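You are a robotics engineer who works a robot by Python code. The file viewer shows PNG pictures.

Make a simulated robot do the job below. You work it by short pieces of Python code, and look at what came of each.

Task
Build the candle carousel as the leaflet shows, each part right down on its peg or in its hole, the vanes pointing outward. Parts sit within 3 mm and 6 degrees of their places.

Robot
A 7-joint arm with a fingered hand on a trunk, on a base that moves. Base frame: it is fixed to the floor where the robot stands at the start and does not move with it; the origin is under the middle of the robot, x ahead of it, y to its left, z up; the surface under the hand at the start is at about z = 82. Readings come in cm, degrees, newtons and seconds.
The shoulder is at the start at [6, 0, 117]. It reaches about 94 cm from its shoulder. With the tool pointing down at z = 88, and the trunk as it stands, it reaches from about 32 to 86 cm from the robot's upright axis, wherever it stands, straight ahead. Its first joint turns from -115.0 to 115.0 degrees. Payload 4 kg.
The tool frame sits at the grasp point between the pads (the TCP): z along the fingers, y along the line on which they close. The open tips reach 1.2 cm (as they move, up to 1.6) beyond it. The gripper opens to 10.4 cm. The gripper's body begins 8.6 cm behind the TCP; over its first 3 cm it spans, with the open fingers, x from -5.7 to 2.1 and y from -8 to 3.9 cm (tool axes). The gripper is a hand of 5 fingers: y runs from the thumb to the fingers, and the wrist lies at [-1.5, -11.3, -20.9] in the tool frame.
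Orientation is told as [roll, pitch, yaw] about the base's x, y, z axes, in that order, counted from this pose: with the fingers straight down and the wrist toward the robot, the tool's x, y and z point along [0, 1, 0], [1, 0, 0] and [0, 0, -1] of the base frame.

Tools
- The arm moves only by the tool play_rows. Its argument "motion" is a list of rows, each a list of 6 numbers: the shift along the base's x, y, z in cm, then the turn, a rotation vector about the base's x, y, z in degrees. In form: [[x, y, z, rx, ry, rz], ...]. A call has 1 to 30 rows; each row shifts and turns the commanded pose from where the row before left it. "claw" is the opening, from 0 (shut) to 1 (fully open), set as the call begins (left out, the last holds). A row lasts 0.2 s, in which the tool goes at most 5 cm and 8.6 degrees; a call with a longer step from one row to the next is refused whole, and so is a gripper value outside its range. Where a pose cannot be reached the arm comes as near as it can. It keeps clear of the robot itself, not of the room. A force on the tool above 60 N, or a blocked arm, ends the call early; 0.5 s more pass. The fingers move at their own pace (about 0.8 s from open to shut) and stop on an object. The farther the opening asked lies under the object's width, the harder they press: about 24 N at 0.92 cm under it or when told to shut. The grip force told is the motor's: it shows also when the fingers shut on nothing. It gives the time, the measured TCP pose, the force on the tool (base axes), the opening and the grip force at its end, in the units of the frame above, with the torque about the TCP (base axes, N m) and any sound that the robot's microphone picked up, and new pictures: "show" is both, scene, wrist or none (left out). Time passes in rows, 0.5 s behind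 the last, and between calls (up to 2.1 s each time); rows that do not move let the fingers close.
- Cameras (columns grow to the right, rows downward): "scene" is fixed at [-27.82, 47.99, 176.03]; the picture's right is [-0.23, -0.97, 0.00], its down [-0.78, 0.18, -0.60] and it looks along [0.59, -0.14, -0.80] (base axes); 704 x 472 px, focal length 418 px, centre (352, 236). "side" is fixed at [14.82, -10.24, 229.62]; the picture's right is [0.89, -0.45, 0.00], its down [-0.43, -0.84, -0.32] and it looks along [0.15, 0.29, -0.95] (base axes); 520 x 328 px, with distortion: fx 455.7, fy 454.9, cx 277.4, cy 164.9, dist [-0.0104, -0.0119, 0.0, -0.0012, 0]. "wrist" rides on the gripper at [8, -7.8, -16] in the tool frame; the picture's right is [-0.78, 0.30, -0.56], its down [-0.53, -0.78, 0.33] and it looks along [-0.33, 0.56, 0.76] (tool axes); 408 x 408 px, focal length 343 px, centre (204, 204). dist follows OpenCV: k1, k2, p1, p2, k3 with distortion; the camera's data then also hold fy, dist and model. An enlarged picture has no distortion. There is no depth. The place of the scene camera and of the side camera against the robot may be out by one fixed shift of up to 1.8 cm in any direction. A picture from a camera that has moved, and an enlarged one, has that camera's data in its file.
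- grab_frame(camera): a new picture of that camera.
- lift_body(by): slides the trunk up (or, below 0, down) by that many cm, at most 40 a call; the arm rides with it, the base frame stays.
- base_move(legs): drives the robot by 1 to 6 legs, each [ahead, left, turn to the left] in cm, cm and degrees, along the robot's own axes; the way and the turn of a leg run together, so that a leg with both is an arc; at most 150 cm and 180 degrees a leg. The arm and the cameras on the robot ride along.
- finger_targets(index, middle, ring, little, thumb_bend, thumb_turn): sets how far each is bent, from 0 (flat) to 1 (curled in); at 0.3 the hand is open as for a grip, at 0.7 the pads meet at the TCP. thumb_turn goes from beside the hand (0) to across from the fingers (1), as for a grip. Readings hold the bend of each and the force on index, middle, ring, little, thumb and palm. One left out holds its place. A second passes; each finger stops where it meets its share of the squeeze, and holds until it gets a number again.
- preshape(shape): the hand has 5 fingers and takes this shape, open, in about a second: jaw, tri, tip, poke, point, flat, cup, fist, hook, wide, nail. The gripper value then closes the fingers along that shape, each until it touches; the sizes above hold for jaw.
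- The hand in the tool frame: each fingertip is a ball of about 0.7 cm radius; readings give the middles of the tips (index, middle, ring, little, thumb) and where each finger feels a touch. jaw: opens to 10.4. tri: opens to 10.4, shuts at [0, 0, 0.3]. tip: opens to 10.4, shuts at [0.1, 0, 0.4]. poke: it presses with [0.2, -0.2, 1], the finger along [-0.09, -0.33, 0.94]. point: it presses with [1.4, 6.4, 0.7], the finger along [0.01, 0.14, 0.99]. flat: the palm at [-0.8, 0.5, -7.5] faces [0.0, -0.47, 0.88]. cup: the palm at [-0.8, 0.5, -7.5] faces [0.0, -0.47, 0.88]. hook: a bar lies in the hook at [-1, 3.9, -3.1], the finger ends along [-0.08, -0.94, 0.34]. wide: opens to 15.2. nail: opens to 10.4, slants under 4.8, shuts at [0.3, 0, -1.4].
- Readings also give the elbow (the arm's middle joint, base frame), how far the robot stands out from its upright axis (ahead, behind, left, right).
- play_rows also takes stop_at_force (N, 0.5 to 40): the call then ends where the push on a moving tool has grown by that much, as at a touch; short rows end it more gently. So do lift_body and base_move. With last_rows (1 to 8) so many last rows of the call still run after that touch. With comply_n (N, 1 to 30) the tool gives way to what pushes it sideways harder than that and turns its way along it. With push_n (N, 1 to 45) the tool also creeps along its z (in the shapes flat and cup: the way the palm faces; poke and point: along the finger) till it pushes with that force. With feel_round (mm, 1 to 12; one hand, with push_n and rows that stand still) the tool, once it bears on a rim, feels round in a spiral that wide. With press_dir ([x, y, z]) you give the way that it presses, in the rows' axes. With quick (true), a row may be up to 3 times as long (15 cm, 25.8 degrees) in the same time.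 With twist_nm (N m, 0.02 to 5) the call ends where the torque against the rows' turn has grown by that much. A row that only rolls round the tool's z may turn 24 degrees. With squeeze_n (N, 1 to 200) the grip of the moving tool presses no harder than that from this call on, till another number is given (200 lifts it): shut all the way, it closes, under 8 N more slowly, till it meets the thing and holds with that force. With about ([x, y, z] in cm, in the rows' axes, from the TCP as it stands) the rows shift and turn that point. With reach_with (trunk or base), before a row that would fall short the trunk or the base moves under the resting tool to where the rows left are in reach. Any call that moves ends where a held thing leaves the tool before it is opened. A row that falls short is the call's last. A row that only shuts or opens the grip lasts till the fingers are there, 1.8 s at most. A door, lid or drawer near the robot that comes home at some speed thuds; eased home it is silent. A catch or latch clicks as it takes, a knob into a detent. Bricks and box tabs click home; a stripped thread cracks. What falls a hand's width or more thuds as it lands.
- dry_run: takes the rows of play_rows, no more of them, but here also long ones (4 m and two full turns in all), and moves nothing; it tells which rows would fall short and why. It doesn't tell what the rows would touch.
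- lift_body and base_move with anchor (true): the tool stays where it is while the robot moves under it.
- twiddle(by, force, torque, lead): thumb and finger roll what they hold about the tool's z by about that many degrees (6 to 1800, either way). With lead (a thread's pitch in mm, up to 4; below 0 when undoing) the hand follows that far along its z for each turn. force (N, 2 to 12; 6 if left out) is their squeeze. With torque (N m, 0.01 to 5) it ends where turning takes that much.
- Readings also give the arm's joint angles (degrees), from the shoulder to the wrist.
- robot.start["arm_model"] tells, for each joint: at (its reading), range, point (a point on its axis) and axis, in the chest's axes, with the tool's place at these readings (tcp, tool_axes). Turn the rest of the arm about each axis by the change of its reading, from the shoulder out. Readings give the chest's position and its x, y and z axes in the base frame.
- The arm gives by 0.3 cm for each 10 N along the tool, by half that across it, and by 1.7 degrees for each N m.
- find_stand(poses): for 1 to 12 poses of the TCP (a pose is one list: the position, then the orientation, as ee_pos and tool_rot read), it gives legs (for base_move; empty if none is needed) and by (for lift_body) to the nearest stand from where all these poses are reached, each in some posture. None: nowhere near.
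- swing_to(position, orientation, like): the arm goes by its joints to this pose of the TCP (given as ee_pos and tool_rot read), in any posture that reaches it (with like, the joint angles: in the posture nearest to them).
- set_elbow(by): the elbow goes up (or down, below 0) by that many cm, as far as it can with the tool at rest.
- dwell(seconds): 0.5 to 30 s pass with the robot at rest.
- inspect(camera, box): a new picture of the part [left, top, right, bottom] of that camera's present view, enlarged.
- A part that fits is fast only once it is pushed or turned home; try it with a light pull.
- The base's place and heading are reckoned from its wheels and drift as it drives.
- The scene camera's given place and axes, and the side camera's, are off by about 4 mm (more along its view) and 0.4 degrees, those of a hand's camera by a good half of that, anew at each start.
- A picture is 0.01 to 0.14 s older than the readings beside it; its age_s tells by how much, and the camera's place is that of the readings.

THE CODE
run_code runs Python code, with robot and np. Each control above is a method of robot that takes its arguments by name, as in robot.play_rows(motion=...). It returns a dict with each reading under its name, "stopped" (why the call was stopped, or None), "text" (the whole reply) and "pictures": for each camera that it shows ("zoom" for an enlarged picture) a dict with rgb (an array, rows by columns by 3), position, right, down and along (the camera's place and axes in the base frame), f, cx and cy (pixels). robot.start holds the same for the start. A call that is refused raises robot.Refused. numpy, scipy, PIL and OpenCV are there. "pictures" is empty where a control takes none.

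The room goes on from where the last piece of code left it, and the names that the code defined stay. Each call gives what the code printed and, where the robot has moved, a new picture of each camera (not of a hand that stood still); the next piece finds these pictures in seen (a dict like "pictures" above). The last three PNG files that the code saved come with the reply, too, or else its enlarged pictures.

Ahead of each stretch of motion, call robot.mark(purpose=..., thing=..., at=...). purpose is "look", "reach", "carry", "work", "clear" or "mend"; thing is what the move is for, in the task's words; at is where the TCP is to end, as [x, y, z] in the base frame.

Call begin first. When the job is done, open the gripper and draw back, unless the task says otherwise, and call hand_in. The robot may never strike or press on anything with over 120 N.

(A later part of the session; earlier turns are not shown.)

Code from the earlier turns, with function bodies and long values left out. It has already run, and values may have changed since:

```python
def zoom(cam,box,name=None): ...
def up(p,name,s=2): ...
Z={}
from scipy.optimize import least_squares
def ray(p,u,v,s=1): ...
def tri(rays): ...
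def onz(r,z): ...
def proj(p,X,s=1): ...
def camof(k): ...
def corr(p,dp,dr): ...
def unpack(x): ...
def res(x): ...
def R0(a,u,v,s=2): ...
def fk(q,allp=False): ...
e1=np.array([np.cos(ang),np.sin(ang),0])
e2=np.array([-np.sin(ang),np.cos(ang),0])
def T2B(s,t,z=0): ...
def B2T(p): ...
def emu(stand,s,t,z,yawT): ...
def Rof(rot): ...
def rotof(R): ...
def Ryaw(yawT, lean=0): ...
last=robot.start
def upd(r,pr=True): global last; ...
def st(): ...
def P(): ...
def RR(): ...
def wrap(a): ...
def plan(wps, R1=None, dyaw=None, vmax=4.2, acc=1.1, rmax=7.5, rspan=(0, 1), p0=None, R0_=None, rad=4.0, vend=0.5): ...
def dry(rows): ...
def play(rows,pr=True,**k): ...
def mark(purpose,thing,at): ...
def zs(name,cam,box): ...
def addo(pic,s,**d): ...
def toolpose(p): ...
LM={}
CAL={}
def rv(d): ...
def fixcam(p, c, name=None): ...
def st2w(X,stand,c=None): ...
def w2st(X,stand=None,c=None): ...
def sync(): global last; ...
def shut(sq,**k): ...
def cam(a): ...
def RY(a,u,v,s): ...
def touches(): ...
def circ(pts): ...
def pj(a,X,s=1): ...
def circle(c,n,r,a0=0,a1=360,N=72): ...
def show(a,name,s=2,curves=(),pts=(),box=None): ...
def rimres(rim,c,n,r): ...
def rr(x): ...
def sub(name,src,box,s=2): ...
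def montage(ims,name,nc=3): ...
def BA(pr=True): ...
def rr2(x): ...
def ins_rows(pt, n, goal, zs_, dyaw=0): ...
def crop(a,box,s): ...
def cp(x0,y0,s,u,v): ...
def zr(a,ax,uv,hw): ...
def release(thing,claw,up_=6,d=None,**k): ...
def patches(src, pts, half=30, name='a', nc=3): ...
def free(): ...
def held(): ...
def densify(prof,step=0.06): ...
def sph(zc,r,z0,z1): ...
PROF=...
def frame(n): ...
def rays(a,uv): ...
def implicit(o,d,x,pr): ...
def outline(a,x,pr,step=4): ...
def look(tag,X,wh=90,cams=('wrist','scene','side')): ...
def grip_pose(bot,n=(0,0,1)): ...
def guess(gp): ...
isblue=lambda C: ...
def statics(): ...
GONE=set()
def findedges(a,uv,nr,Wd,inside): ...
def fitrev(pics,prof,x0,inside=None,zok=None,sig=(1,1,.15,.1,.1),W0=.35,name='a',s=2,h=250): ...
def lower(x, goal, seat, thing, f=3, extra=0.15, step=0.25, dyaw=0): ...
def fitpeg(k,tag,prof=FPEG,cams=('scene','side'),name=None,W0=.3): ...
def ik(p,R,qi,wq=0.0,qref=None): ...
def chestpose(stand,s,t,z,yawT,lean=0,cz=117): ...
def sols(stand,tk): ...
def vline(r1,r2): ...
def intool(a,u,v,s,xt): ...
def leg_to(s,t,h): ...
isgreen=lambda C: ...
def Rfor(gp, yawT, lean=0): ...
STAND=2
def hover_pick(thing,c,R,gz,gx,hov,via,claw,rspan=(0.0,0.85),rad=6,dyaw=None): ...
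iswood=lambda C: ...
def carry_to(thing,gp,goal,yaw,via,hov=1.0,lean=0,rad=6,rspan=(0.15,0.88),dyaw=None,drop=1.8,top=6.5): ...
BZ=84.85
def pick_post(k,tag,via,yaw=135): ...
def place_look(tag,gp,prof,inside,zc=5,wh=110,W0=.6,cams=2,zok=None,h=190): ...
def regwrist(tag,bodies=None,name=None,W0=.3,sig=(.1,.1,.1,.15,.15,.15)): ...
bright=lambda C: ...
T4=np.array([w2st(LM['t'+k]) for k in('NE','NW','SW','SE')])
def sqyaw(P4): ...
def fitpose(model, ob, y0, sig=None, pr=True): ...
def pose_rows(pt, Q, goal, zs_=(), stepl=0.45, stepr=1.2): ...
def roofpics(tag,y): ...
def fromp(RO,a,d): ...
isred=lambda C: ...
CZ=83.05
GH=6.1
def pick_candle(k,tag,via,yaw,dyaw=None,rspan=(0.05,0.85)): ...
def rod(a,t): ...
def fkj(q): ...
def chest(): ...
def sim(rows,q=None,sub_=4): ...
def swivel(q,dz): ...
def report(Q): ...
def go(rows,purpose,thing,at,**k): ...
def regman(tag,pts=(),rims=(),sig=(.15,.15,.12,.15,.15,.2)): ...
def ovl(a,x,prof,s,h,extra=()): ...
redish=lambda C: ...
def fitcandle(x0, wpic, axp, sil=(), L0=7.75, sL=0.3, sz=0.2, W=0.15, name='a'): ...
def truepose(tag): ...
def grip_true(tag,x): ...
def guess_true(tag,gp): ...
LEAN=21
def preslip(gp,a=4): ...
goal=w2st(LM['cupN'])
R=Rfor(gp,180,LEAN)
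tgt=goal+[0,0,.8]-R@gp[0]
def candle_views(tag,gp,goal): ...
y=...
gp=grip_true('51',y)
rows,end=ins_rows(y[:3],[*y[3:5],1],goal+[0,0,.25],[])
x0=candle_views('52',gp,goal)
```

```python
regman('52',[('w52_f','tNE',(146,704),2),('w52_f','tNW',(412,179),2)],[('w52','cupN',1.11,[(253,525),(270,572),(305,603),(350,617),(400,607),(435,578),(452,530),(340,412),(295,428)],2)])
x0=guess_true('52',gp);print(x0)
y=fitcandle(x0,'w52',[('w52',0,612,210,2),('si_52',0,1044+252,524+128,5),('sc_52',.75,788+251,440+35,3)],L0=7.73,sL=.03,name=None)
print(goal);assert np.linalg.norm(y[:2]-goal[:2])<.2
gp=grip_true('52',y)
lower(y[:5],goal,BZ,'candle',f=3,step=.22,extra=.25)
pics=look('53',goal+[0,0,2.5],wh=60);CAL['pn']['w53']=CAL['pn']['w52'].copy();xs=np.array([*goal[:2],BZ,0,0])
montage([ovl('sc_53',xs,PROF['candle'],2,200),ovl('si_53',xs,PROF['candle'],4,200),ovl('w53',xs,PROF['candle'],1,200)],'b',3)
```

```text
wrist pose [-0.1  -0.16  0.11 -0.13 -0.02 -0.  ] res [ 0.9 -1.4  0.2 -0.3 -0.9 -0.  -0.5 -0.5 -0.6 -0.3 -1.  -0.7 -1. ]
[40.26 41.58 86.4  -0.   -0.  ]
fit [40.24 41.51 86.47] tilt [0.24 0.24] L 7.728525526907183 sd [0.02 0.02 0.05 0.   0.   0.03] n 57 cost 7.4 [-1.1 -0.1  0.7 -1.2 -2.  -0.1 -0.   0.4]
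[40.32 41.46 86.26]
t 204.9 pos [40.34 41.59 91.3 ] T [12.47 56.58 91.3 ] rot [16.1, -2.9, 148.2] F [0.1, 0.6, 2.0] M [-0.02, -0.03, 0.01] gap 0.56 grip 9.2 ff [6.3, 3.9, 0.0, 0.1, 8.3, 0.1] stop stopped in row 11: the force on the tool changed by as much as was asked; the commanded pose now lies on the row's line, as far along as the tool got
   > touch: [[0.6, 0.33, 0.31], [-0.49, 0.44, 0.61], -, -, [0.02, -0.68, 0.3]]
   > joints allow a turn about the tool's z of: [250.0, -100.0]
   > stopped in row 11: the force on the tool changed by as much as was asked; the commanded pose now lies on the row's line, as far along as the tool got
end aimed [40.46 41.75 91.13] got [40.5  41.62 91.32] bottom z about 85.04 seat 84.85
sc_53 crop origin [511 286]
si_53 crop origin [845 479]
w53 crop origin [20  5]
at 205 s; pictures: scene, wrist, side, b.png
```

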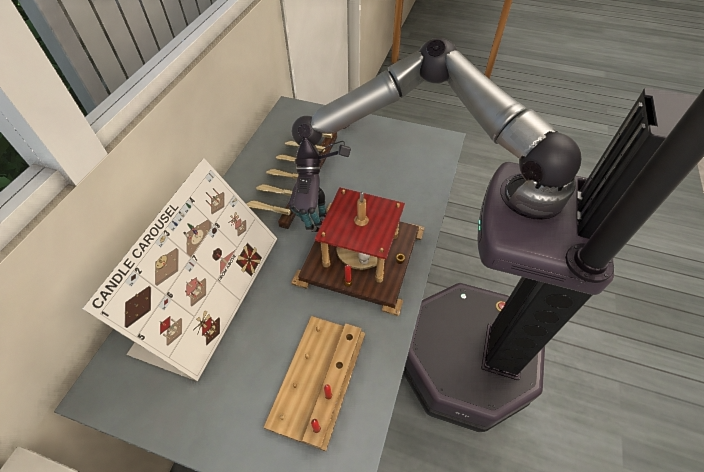

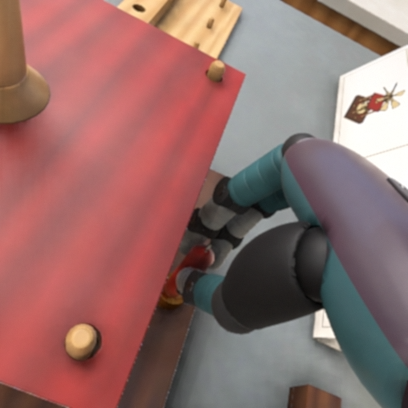

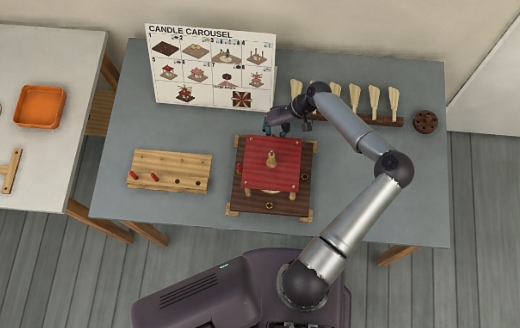

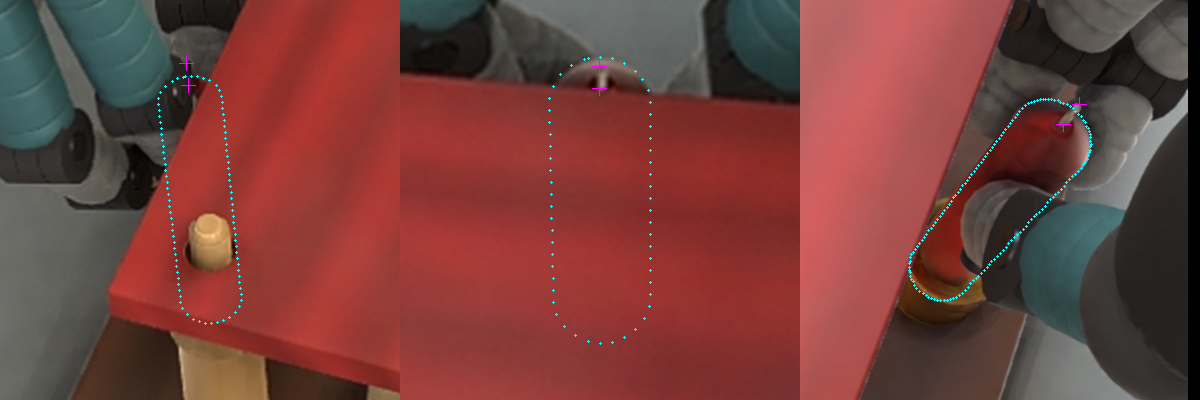

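```python
GONE.add('cupN')
release('candle',0.31,d=3.5*e2+[0,0,3.5])
R=Ryaw(125,LEAN);c=w2st(LM['w3']);via=[T2B(-4,60.5,98),T2B(-22,44.5,99)]
report(sim(plan(via+[c+[0,0,5],c+[0,0,-2]],R,rad=6,rspan=(.35,.85))))
gp=pick_candle('w3','54',via,125,rspan=(.35,.88))
```

```text
t 207.3 pos [42.18 44.66 94.75] T [12.42 60.16 94.75] rot [16.1, -3.0, 148.3] F [0.7, -0.3, 0.5] M [-0.02, -0.01, -0.04] gap 3.33 grip 0.1 ff [0.0, 0.0, 0.0, 0.0, 0.0, 0.1] stop None
   > joints allow a turn about the tool's z of: [220.0, -60.0]
end [-46.  52.   9.  97.  -3. -11.  24.] elbow [  4.  28. 138.] least limit margin [ 66.  60.  79.  53. 139.  45. 103.] max step 17.0 arm clearance 10.3
t 211.6 pos [-0.74 48.19 93.4 ] T [-25.95  40.61  93.4 ] rot [20.7, 0.5, 93.5] F [1.2, 0.9, 0.5] M [0.02, 0.01, 0.04] gap 3.48 grip 0.0 ff [0.0, 0.0, 0.0, 0.0, 0.0, 0.0] stop None
   > joints allow a turn about the tool's z of: [170.0, -200.0]
hover [-0.59 48.18 93.5 ] [-0.67 48.38 93.39] [20.74  0.25 93.4 ] [-45.7, 46.9, 9.1, 98.4, -3.6, -5.9, 25.4] [18.82, 19.7, 141.34]
fit [-0.65 48.47 83.05] tilt [-0.    0.01] sd [0.02 0.04 0.03] [0.18 0.23] [('w54', 28)] dil [0.] cost 1.3
seen off by [0.1  0.23]
[-0.5  48.37 89.5 ] [-0.48 48.33 89.74]
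fit [-0.77 48.29 83.05] tilt [-0.04  0.01] sd [0.02 0.04 0.03] [0.17 0.23] [('w54b', 47)] dil [-0.] cost 3.9
in tool [ 0.06 -0.02  0.66]
t 215.1 pos [-0.32 48.22 89.64] T [-25.61  40.86  89.64] rot [20.9, 0.1, 93.1] F [0.6, 0.1, -0.9] M [0.01, -0.02, 0.0] gap 0.81 grip 6.4 ff [2.7, 4.9, 0.0, 0.0, 5.3, 0.0] stop None
   > mean force: [0.29, 0.21, 0.09]
   > touch: [[0.68, 0.72, 0.35], [-0.49, 0.64, 1.12], -, -, [0.14, -0.57, 0.3]]
   > joints allow a turn about the tool's z of: [170.0, -200.0]
[[ 0.93  1.17  0.3 ]
 [-0.8   0.89  0.36]
 [ 0.08 -1.07  0.33]]
fit [-0.81 48.27 83.05] tilt [-0.44 -0.14] sd [0.03 0.14 0.03] [0.3 1.2] [('w54c', 33)] dil [-0.] cost 3.6
at 215 s; pictures: scene, wrist, side, b.png, c.png
```

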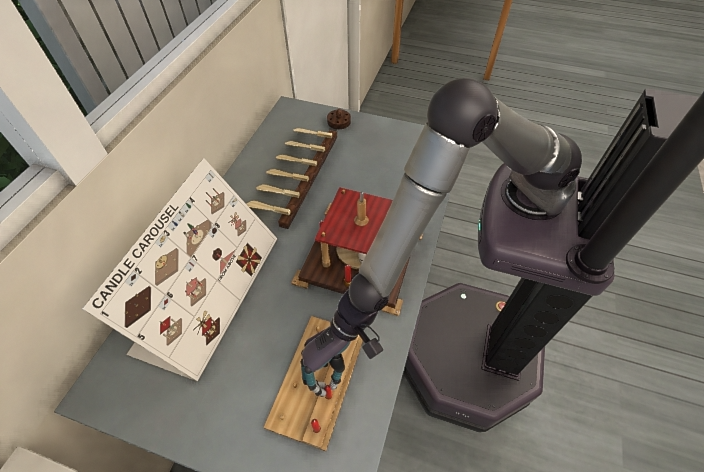

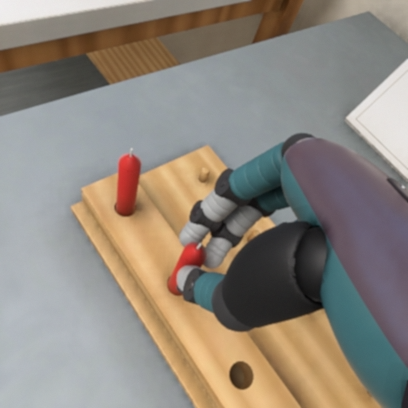

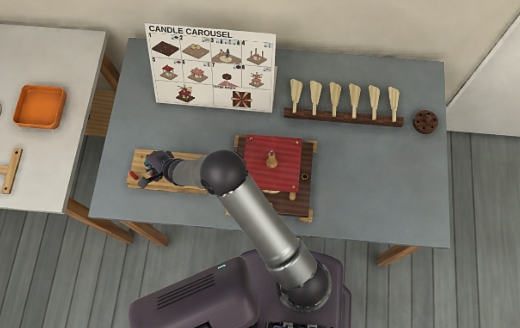

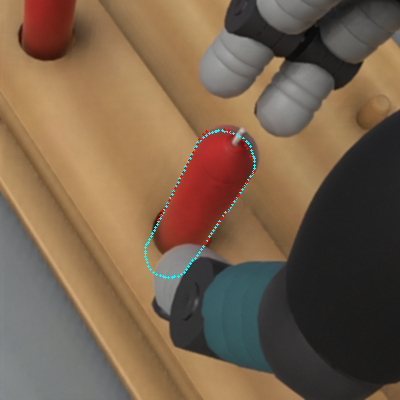

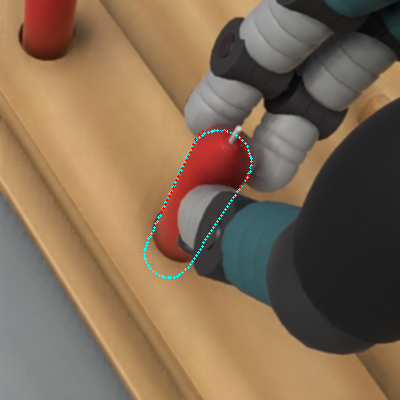

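```python
gp=preslip(gp,2.5)
goal=w2st(LM['cupE']);R=Rfor(gp,92,LEAN);tgt=goal+[0,0,.8]-R@gp[0];sync()
for tt in(51,):
  for rs in((.15,.9),(.5,.9)):
    rows=plan([P()+[0,0,9],T2B(-2,tt-1,111.5),T2B(27.5,tt-1.5,111.5),tgt+[0,0,2]+3.5*e1,tgt],R,rad=7,rspan=rs,vmax=3.8,acc=.7,vend=.25)
    print(len(rows),robot.dry_run(motion=rows[:30])['text'][:200]);report(sim(rows+[[0,0,-2.3,0,0,0]]))
print(np.array([B2T(q) for q in P()+np.cumsum(np.array(rows)[:,:3],0)]).round(1).tolist())
```

```text
27 every row is in reach
fingertips at the last pose, as now bent (base frame): [[44.0, 27.8, 93.6], [45.3, 26.7, 93.0], [47.6, 23.6, 98.6], [48.7, 23.0, 98.7], [43.6, 25.4, 93.3]]
end [ 62.  50.  46. 133.  -2. -16. -28.] elbow [ 48.  22. 140.] least limit margin [ 25.  37.  65.  18. 156.  92. 144.] max step 11.0 arm clearance 6.9
27 every row is in reach
fingertips at the last pose, as now bent (base frame): [[44.0, 27.8, 93.6], [45.3, 26.7, 93.0], [47.6, 23.6, 98.6], [48.7, 23.0, 98.7], [43.6, 25.4, 93.3]]
end [ 60.  49.  45. 133.  -7. -16. -22.] elbow [ 47.  22. 140.] least limit margin [ 24.  48.  65.  18. 155.  88. 147.] max step 11.0 arm clearance 6.9
[[-25.8, 40.9, 90.6], [-25.8, 40.9, 92.0], [-25.7, 40.9, 94.1], [-25.1, 41.2, 96.8], [-23.2, 41.9, 99.5], [-20.4, 43.0, 101.6], [-17.4, 44.1, 103.3], [-14.3, 45.3, 104.9], [-11.2, 46.5, 106.5], [-8.2, 47.6, 108.2], [-5.0, 48.7, 109.7], [-1.6, 49.4, 110.7], [2.0, 49.8, 111.3], [5.7, 49.9, 111.5], [9.3, 49.8, 111.5], [13.0, 49.7, 111.5], [16.7, 49.7, 111.5], [20.3, 49.6, 111.5], [23.9, 49.4, 110.9], [26.6, 48.8, 108.6], [27.4, 48.0, 105.2], [27.3, 47.2, 101.6], [27.0, 46.5, 98.5], [26.4, 46.0, 96.1], [25.3, 45.8, 94.7], [24.2, 45.8, 94.0], [23.7, 45.8, 93.7]]
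at 215 s; pictures: scene, wrist, side
```

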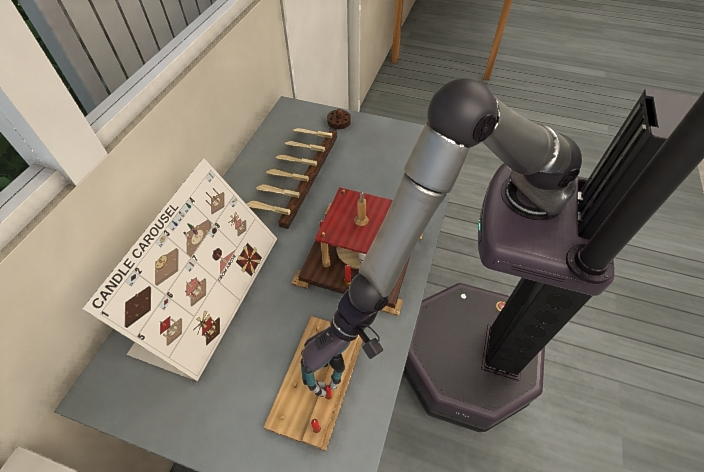

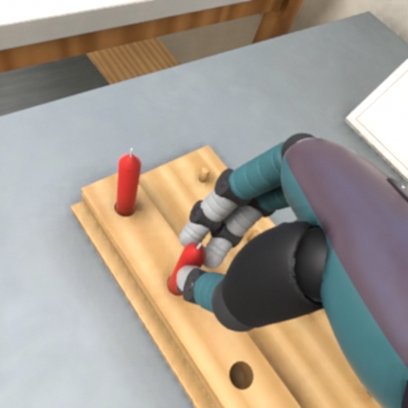

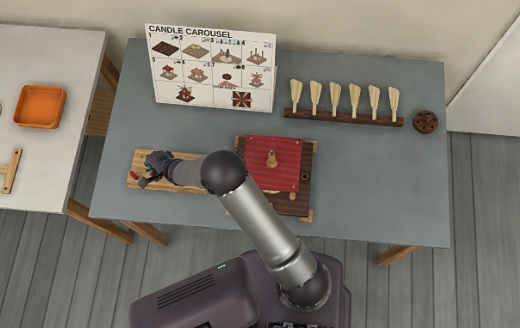

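```python
rows=plan([P()+[0,0,9],T2B(-2,50.5,111.5),T2B(27.5,50,111.5),tgt+[0,0,2]+3.5*e1,tgt],R,rad=7,rspan=(.15,.88),vmax=3.8,acc=.7,vend=.25)
go(rows,'carry','candle',tgt-[0,0,2.3])
x0=candle_views('55',gp,goal)
```

```text
end [ 64.  45.  50. 134.  -0. -13. -27.] elbow [ 46.  20. 142.] least limit margin [ 26.  37.  67.  18. 155.  92. 145.] max step 11.0 arm clearance 8.3
t 221.7 pos [44.22 26.35 93.69] T [23.78 45.66 93.69] rot [19.0, 0.1, 60.1] F [0.6, 0.0, -0.3] M [-0.01, 0.04, 0.02] gap 0.2 grip 9.1 ff [7.2, 2.6, 0.0, 0.0, 7.1, 0.0] stop None
   > touch: [[0.73, 0.79, 0.41], [-0.39, 0.21, 0.6], -, -, [0.22, -0.35, 0.36]]
   > joints allow a turn about the tool's z of: [40.0, -220.0]
now [44.25 26.56 93.71] [19.05 -0.11 60.21] [63.3, 45.3, 49.7, 134.4, -0.7, -13.3, -25.7]
sc_55 crop origin [805 408]
si_55 crop origin [1062  529]
[43.85 26.72 87.01  0.   -0.  ] [43.85 26.6  86.25]
at 222 s; pictures: scene, wrist, side, a.png, b.png
```

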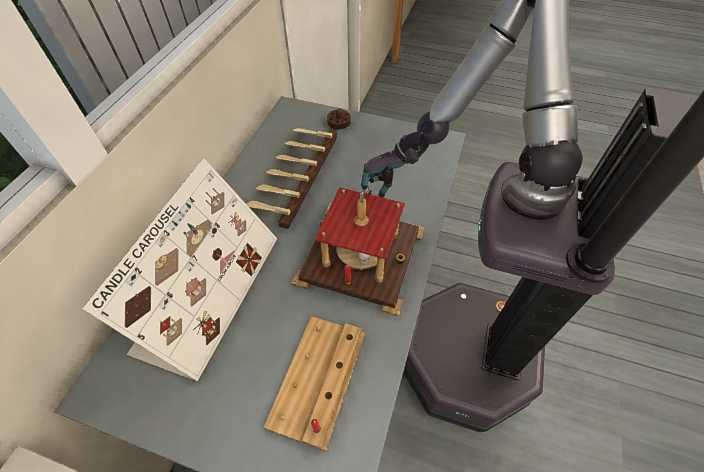

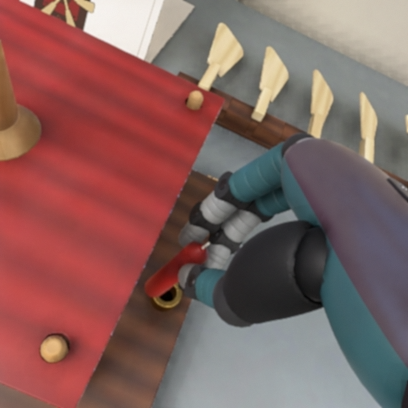

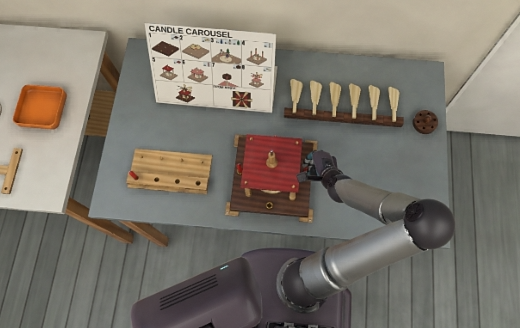

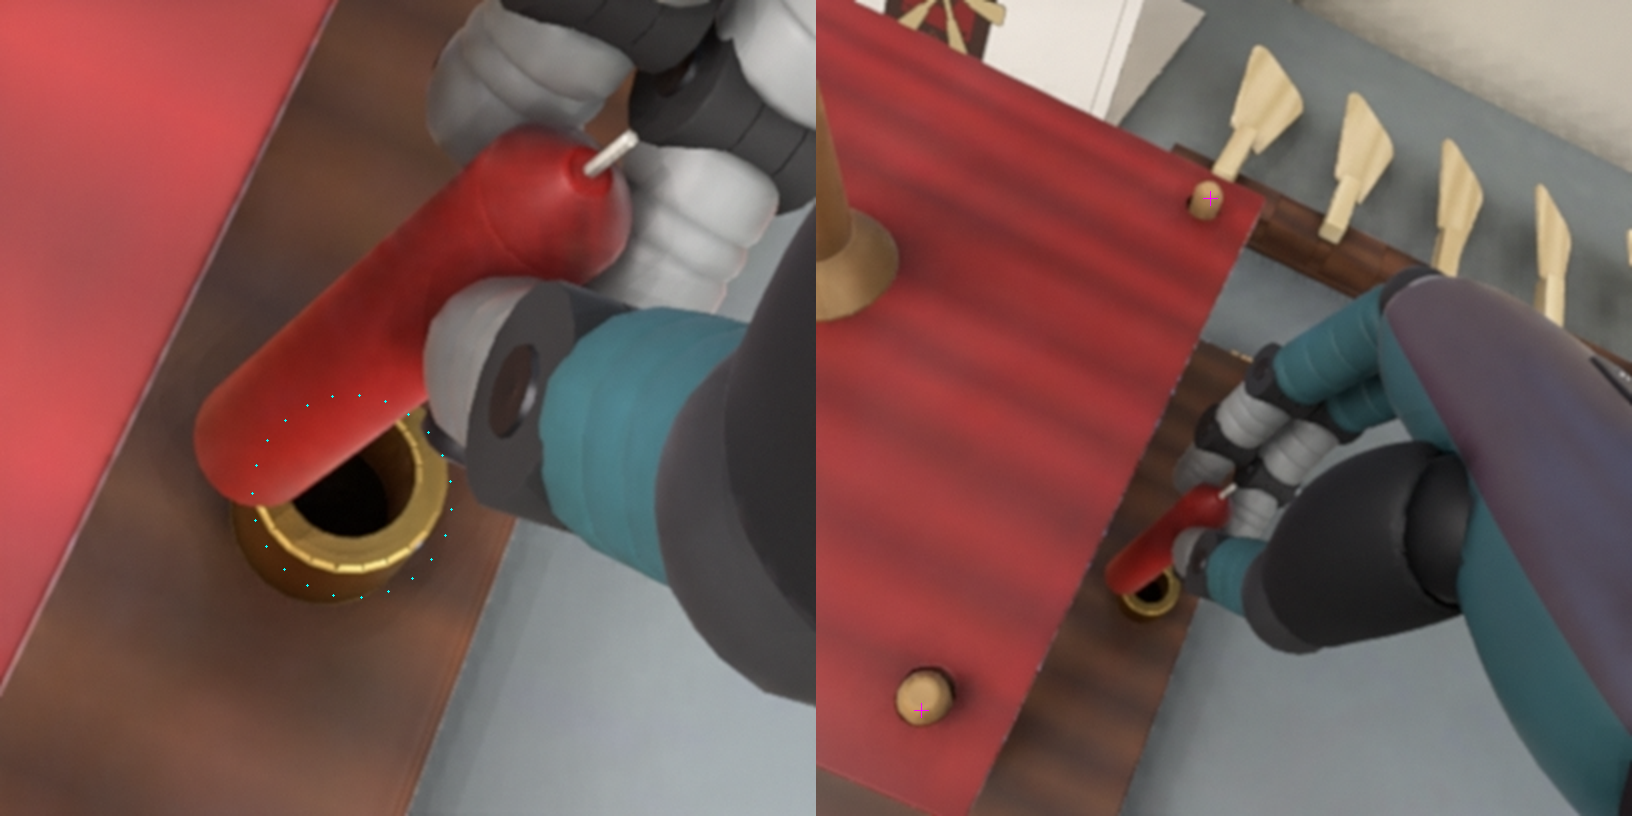

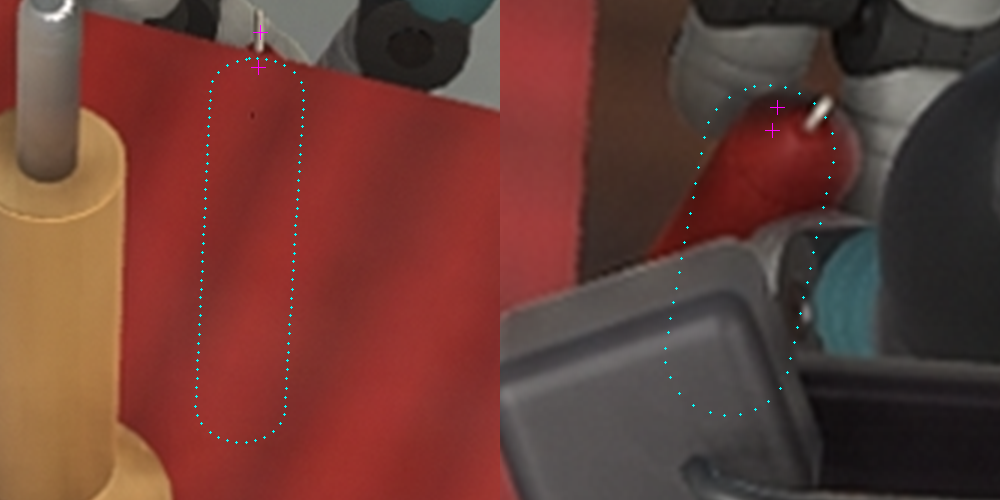

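```python
import inspect as _i
regman('55',[('w55_f','tSE',(106,698),2),('w55_f','tNE',(393,191),2)],[('w55','cupE',1.11,[(258,508),(280,543),(310,563),(350,573),(390,565),(425,538),(447,485),(440,440),(422,410)],2)])
gps=preslip(gp,-10);print(guess_true('55',gps),guess_true('55',preslip(gp,10)))
```

```text
wrist pose [-0.   -0.21  0.01 -0.12 -0.02 -0.06] res [-0.  -0.5 -0.2  0.5 -1.1 -0.5 -0.7  0.   0.2 -0.  -0.1 -0.8 -1.1]
[44.82 25.9  87.06 -0.15  0.09] [42.91 27.   87.16  0.15 -0.09]
at 222 s; pictures: none, as the robot has not moved
```

```python
x0=guess_true('55',preslip(gp,10))
axp=[('w55',0,590,172,2),('w55',.75,633,135,2),('sc_55',.75,805+260,408+9,3),('si_55',0,1062+310,529+126,5),('si_55',.75,1062+328,529+98,5)]
y=fitcandle(x0,'w55',axp,L0=7.73,sL=.03,W=.25)
y=fitcandle(y[:5],'w55',axp,L0=7.73,sL=.03)
montage([ovl('sc_55',y[:5],PROF['candle'],3,250),ovl('si_55',y[:5],PROF['candle'],5,250)],'b',2)
print(goal,grip_true('55',y))
```

```text
fit [42.68 26.78 87.27] tilt [11.57 -1.29] L 7.725264905486173 sd [0.02 0.02 0.06 0.   0.   0.03] n 67 cost 8.7 [-0.4  0.3 -0.1  1.  -0.5 -1.5 -0.9 -1.2 -1.  -1.1 -0.2  0.5]
w55 crop origin [128  36]
fit [42.68 26.78 87.28] tilt [11.56 -1.29] L 7.725235976429889 sd [0.02 0.02 0.06 0.   0.   0.03] n 67 cost 8.2 [-0.5  0.3 -0.1  0.9 -0.4 -1.6 -0.9 -1.2 -1.  -1.1 -0.2  0. ]
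w55 crop origin [128  36]
sc_55 crop origin [813 419]
si_55 crop origin [1026  543]
[43.85 26.6  86.25] (array([-0.57, -0.37,  6.6 ]), array([ 0.15,  0.08, -0.99]))
at 222 s; pictures: a.png, b.png
```

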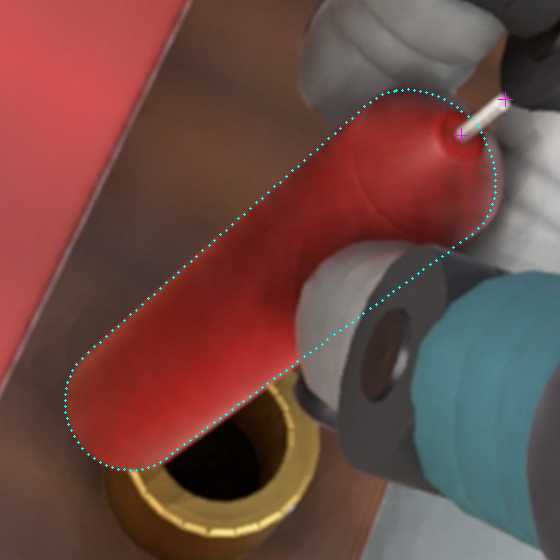

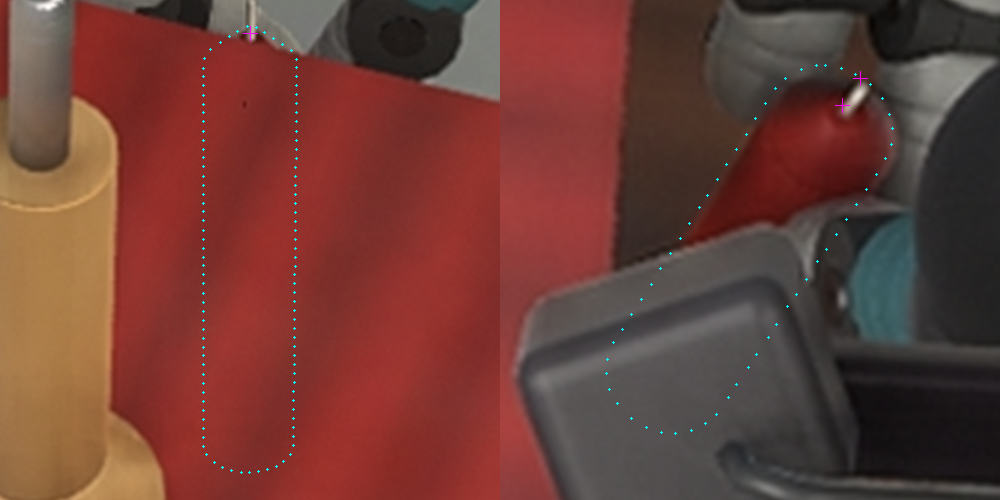

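```python
gp=grip_true('55',y);sync()
rows,end=ins_rows(y[:3],[*y[3:5],1],goal+[0,0,.3],[]);print(len(rows),end)
report(sim(rows))
mark('carry','candle',end-[0,0,1.7]);play(rows,stop_at_force=3);sync()
x0=candle_views('56',gp,goal)
```

```text
6 [44.11 26.52 93.16]
end [ 51.  40.  43. 139.   5. -27. -29.] elbow [ 42.  23. 144.] least limit margin [ 49.  58.  97.  13. 159.  88. 143.] max step 3.0 arm clearance 6.3
t 223.3 pos [44.12 26.3  93.21] T [23.72 45.56 93.21] rot [8.3, -4.2, 60.6] F [-0.2, -0.3, 0.7] M [-0.03, 0.0, 0.01] gap 0.2 grip 8.6 ff [7.4, 1.9, 0.0, 0.1, 7.2, 0.0] stop None
   > touch: [[0.69, 0.74, 0.44], [-0.43, 0.13, 0.58], -, -, [0.15, -0.41, 0.42]]
   > joints allow a turn about the tool's z of: [350.0, -230.0]
sc_56 crop origin [808 429]
si_56 crop origin [1075  553]
[44.   26.57 86.34 -0.    0.  ] [43.85 26.6  86.25]
at 223 s; pictures: scene, wrist, side, a.png, b.png
```

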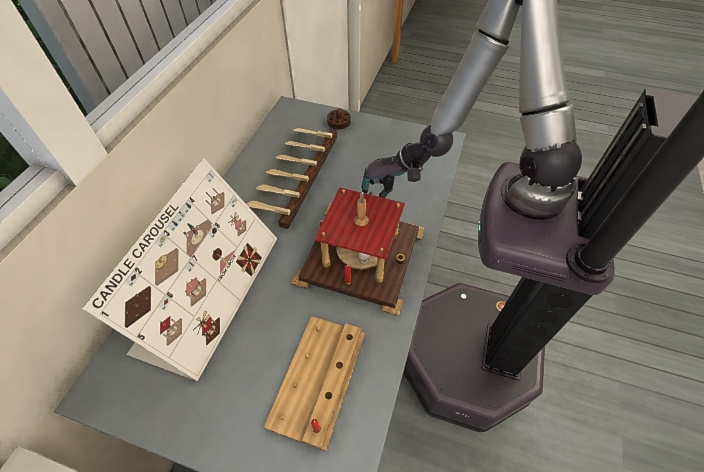

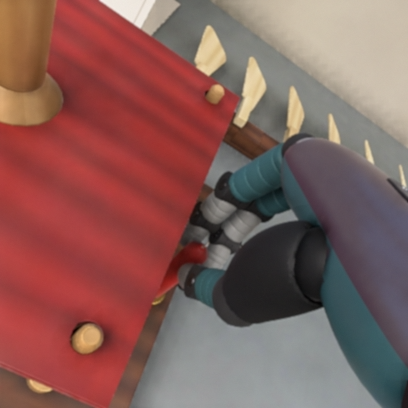

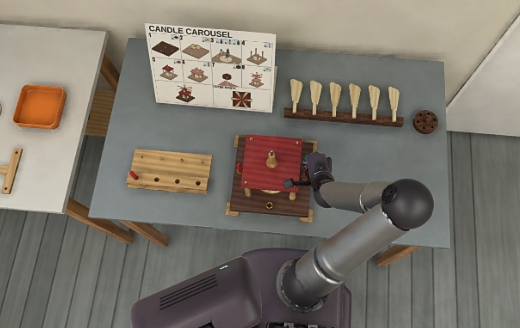

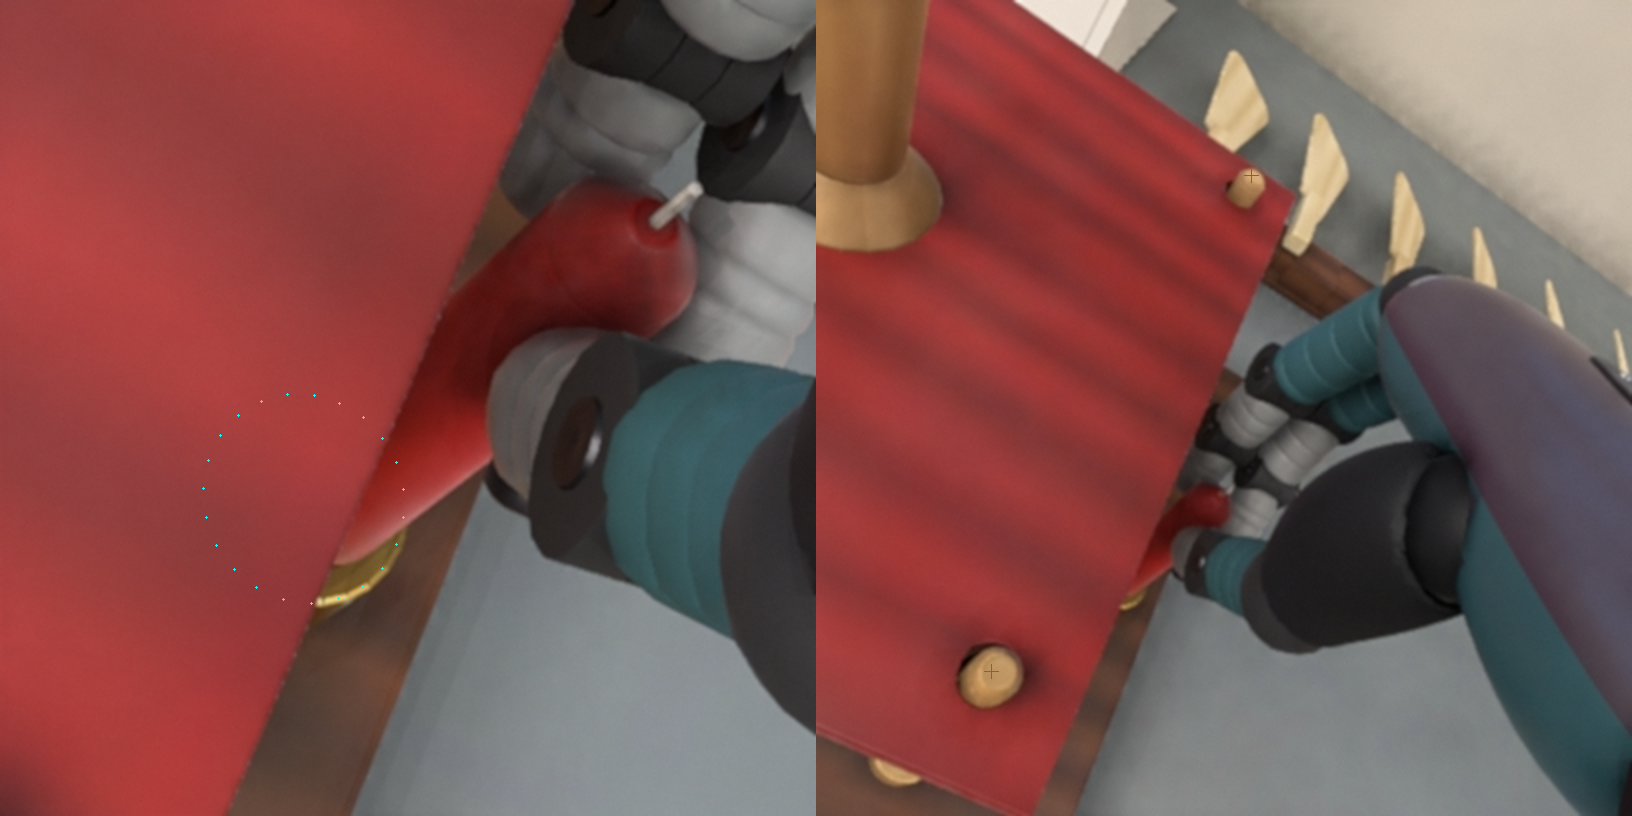

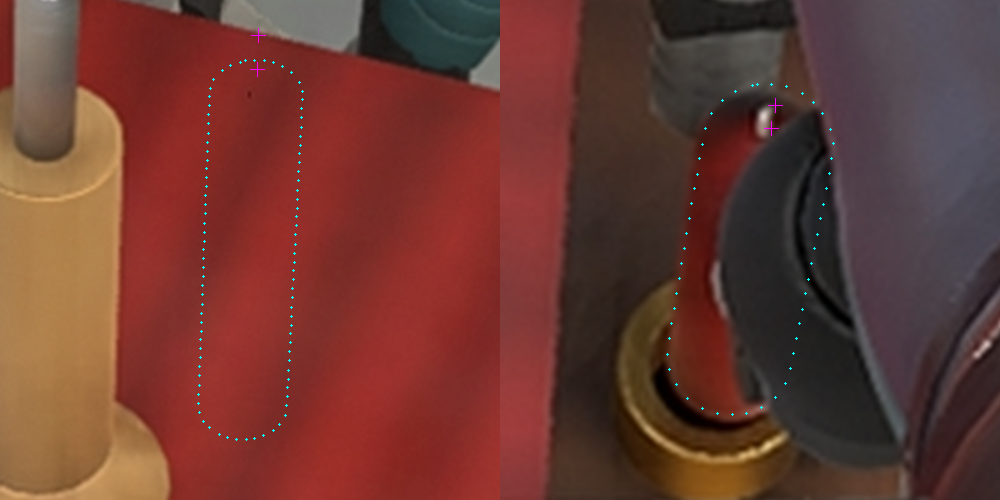

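```python
regman('56',[('w56_f','tSE',(183,673),2),('w56_f','tNE',(434,182),2)],[('w56','cupE',1.11,[(320,606),(350,598),(380,579),(401,548)],2)])
x0=guess_true('56',gp);print(x0)
def fitman(x0,axp,sil,L0=7.73,sig=(.15,.15,.15,.02,.02)):
    pr=densify([(0,.685),(L0-.7,.685),(L0,.2)],.1)
    def res(y):
        n=np.array([*y[3:5],1]);n/=np.linalg.norm(n);r=[(y-x0)/sig]
        for a,u,v,s in sil: r.append(implicit(*rays(a,np.array([[u/s,v/s]])),y[:5],pr)[0]/(.02 if a[0]=='w' else .04))
        for a,h,u,v,s in axp:
            X=y[:3]+n*(L0+h);dep=(st2w(X,STAND)-cam(a)['position'])@cam(a)['along'];r.append((pj(a,X,s)-[u,v])/s*dep/Z[a]['f']/(.02 if a[0]=='w' else .04))
        return np.concatenate(r)
    sol=least_squares(res,x0,x_scale=[1,1,1,.2,.2]);print('fit',sol.x[:3],np.degrees(sol.x[3:]),'sd',np.sqrt(np.diag(np.linalg.inv(sol.jac.T@sol.jac))),sol.fun.round(1));return sol.x
ox,oy=1075,553
y=fitman(x0,[('w56',0,655,222,2),('w56',.75,697,188,2),('si_56',0,ox+265,oy+132,5)],[('w56',360,556,2),('w56',420,510,2),('w56',480,468,2),('w56',340,563,2),('w56',460,289,2),('w56',500,255,2),('si_56',ox+197,oy+170,5),('si_56',ox+170,oy+340,5),('si_56',ox+228,oy+421,5),('si_56',ox+195,oy+410,5)])
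print(y[:3]-goal)
ex=[circle(goal,[0,0,1],1.11,N=36),circle(goal,[0,0,1],.755,N=24)]
montage([ovl('w56',y,PROF['candle'],2,300,ex),ovl('si_56',y,PROF['candle'],6,300,ex)],'a',2)
```

```text
wrist pose [-0.09 -0.    0.13  0.03 -0.   -0.05] res [-0.6 -0.1  0.8 -0.8  0.1 -0.5  0.   0.2]
[43.91 26.57 86.48 -0.    0.  ]
fit [43.95 26.54 86.43] [-0.15  0.75] sd [0.03 0.02 0.07 0.   0.  ] [ 0.2 -0.2 -0.3 -0.1  0.4 -0.3 -0.5  0.8 -0.7  0.  -0.8 -1.3 -0.7  0.9  0.4  0.1  1.2  0.6  0.3 -0.1 -1.2]
[ 0.1  -0.06  0.18]
w56 crop origin [182  68]
si_56 crop origin [1285  663]
at 223 s; pictures: a.png
```

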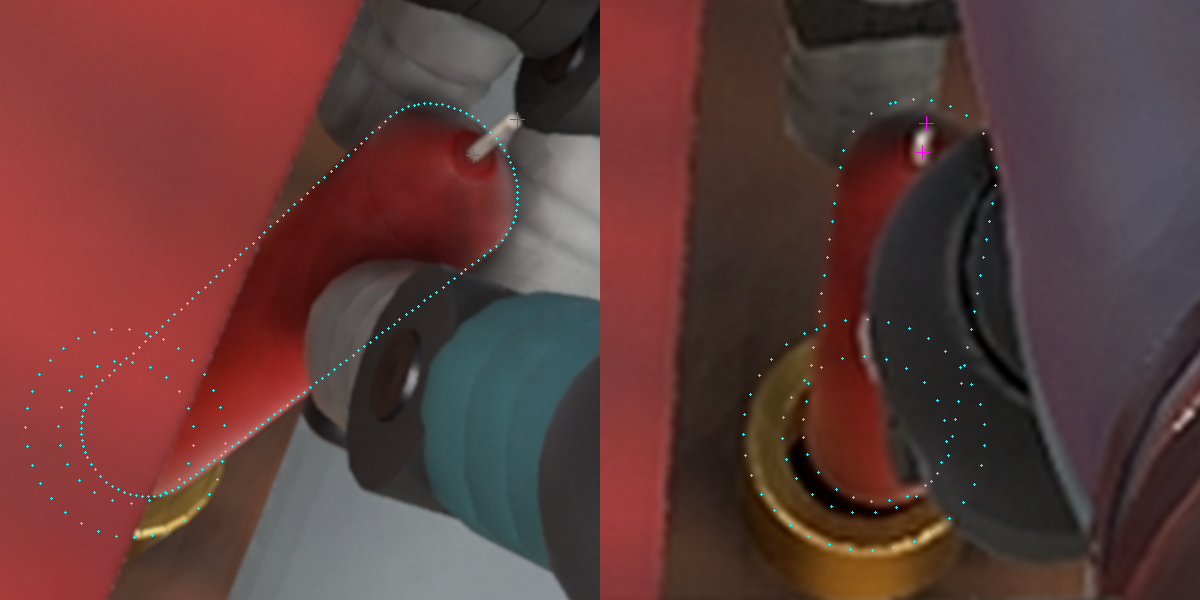

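```python
gp=grip_true('56',y);lower(y[:5],goal,BZ,'candle',f=3,step=.22,extra=.25)
x0=guess(gp);print(x0);pics=look('57',goal+[0,0,3],wh=60,cams=('wrist','side'))
montage([ovl('w57',x0,PROF['candle'],2,300,ex),ovl('si_57',x0,PROF['candle'],6,300,ex)],'a',2)
```

```text
t 226.0 pos [44.06 26.34 91.61] T [23.65 45.56 91.61] rot [8.5, -4.9, 60.5] F [0.5, -0.1, -0.1] M [-0.01, 0.01, 0.03] gap 0.2 grip 9.1 ff [7.8, 2.0, 0.0, 0.0, 7.7, 0.1] stop stopped in row 10: the force on the tool changed by as much as was asked; the commanded pose now lies on the row's line, as far along as the tool got
   > touch: [[0.82, 0.81, 0.41], [-0.38, 0.16, 0.57], -, -, [0.2, -0.43, 0.43]]
   > joints allow a turn about the tool's z of: [350.0, -230.0]
   > stopped in row 10: the force on the tool changed by as much as was asked; the commanded pose now lies on the row's line, as far along as the tool got
end aimed [44.2  26.25 91.38] got [44.   26.22 91.7 ] bottom z about 85.17 seat 84.85
[43.77 26.57 85.03 -0.    0.  ]
w57 crop origin [100 116]
si_57 crop origin [1259  720]
at 226 s; pictures: scene, wrist, side, a.png
```

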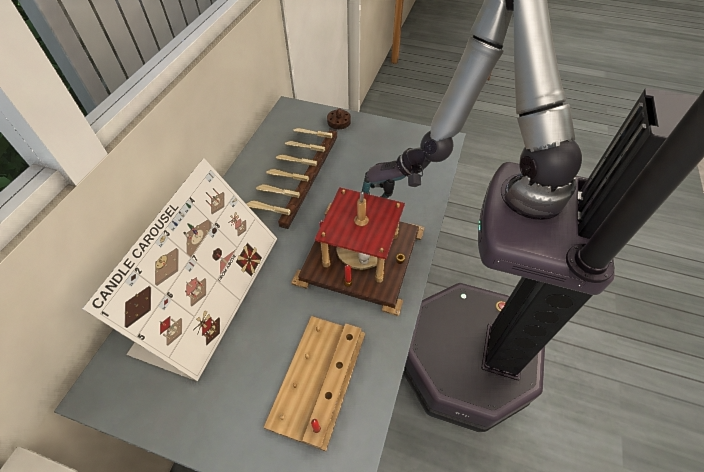

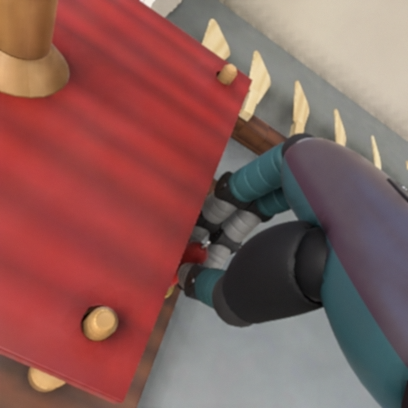

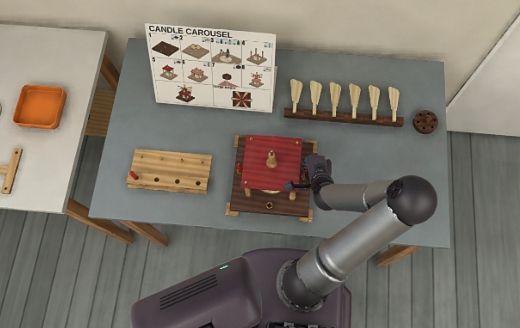

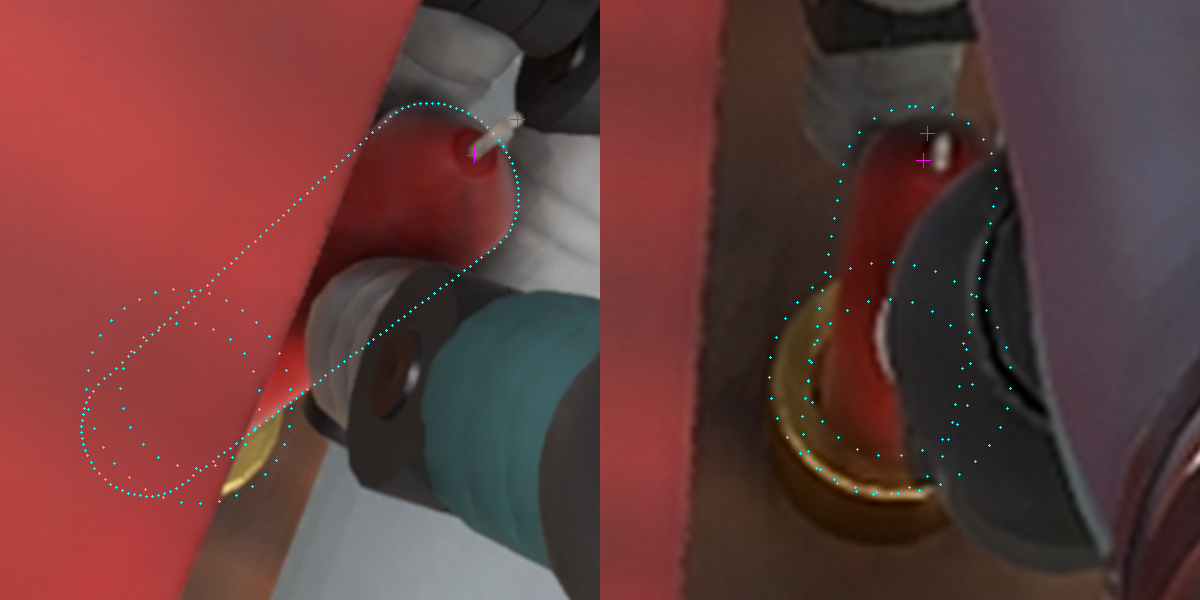

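```python
GONE.add('cupE');release('candle',0.31,d=3.5*e1+np.array([0,0,3.5]))
pics=look('58',goal+[0,0,3],wh=60,cams=('wrist','side'));xs=np.array([*goal[:2],BZ,0,0])
montage([ovl('w58',xs,PROF['candle'],2,300,ex),ovl('si_58',xs,PROF['candle'],6,300,ex)],'a',2)
sync();c4=w2st(LM['w4']);gS=w2st(LM['cupS']);print(B2T(c4),B2T(gS),CZ,GH)
via4=[T2B(28,42,108),T2B(12,38.5,112),T2B(-18,39,109)]
for yaw in (90,105,120):
    R=Ryaw(yaw,LEAN);g=np.array([c4[0],c4[1],CZ+GH]);r1=plan(via4+[g+[0,0,7],g],R,rad=6,rspan=(.05,.85));Q=sim(r1);print(yaw);report(Q)
    for y2 in (0,15):
        r2=plan([g+[0,0,6],T2B(-12,31,99),T2B(12.5,32.5,97),T2B(12.5,35,92)],Ryaw(y2,16),p0=g,R0_=R,rad=6,rspan=(.12,.85));Q2=sim(r2,Q[-1]);report(Q2)
```

```text
t 228.3 pos [46.99 24.39 95.16] T [27.16 45.44 95.16] rot [8.5, -5.0, 60.5] F [0.5, -0.5, 0.2] M [-0.01, 0.01, -0.03] gap 3.32 grip 0.0 ff [0.0, 0.1, 0.1, 0.0, 0.0, 0.0] stop None
   > joints allow a turn about the tool's z of: [360.0, -230.0]
w58 crop origin [103 116]
si_58 crop origin [1265  720]
[-32.98  40.62  91.54] [12.52 34.86 86.25] 83.05 6.1
90
end [ 141.  -70.  225.   81. -109.   54.  140.] elbow [  3.  34. 130.] least limit margin [ -91.  -52. -111.    9.   55.   59.   32.] max step 31.0 arm clearance 10.0
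end [168. -46. 223. 129. -68.  72. 205.] elbow [ 19.  34. 142.] least limit margin [-57. -52. -87.  21.  55.  30. -33.] max step 8.0 arm clearance 6.3
end [168. -44. 223. 135. -79.  70. 201.] elbow [ 19.  33. 142.] least limit margin [-57. -52. -88.  15.  55.  33. -29.] max step 7.0 arm clearance 7.7
105
end [ 136.  -62.  208.   84. -106.   31.  138.] elbow [  3.  31. 134.] least limit margin [-62. -44. -74.  10.  58.  83.  34.] max step 23.0 arm clearance 10.0
end [148. -38. 201. 129. -57.  58. 197.] elbow [ 13.  27. 145.] least limit margin [-37. -44. -67.  21.  58.  43. -25.] max step 8.0 arm clearance 6.3
end [147. -36. 201. 135. -70.  55. 196.] elbow [ 13.  26. 146.] least limit margin [-36. -44. -67.  15.  58.  48. -24.] max step 8.0 arm clearance 7.7
120
end [117. -58. 174.  85.  -9.  -4.  48.] elbow [ -2.  22. 136.] least limit margin [-26. -40. -32.  10. 152.  95. 124.] max step 21.0 arm clearance 10.0
end [ 72. -68. 114. 129.  37.  44. 112.] elbow [ -6.  -1. 130.] least limit margin [ -6. -50. -28.  21. 127.  57.  54.] max step 12.0 arm clearance 6.3
end [ 70. -64. 116. 135.  37.  30. 102.] elbow [ -5.  -2. 133.] least limit margin [ -6. -46. -28.  15. 127.  69.  63.] max step 12.0 arm clearance 7.7
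at 228 s; pictures: scene, wrist, side, a.png
```

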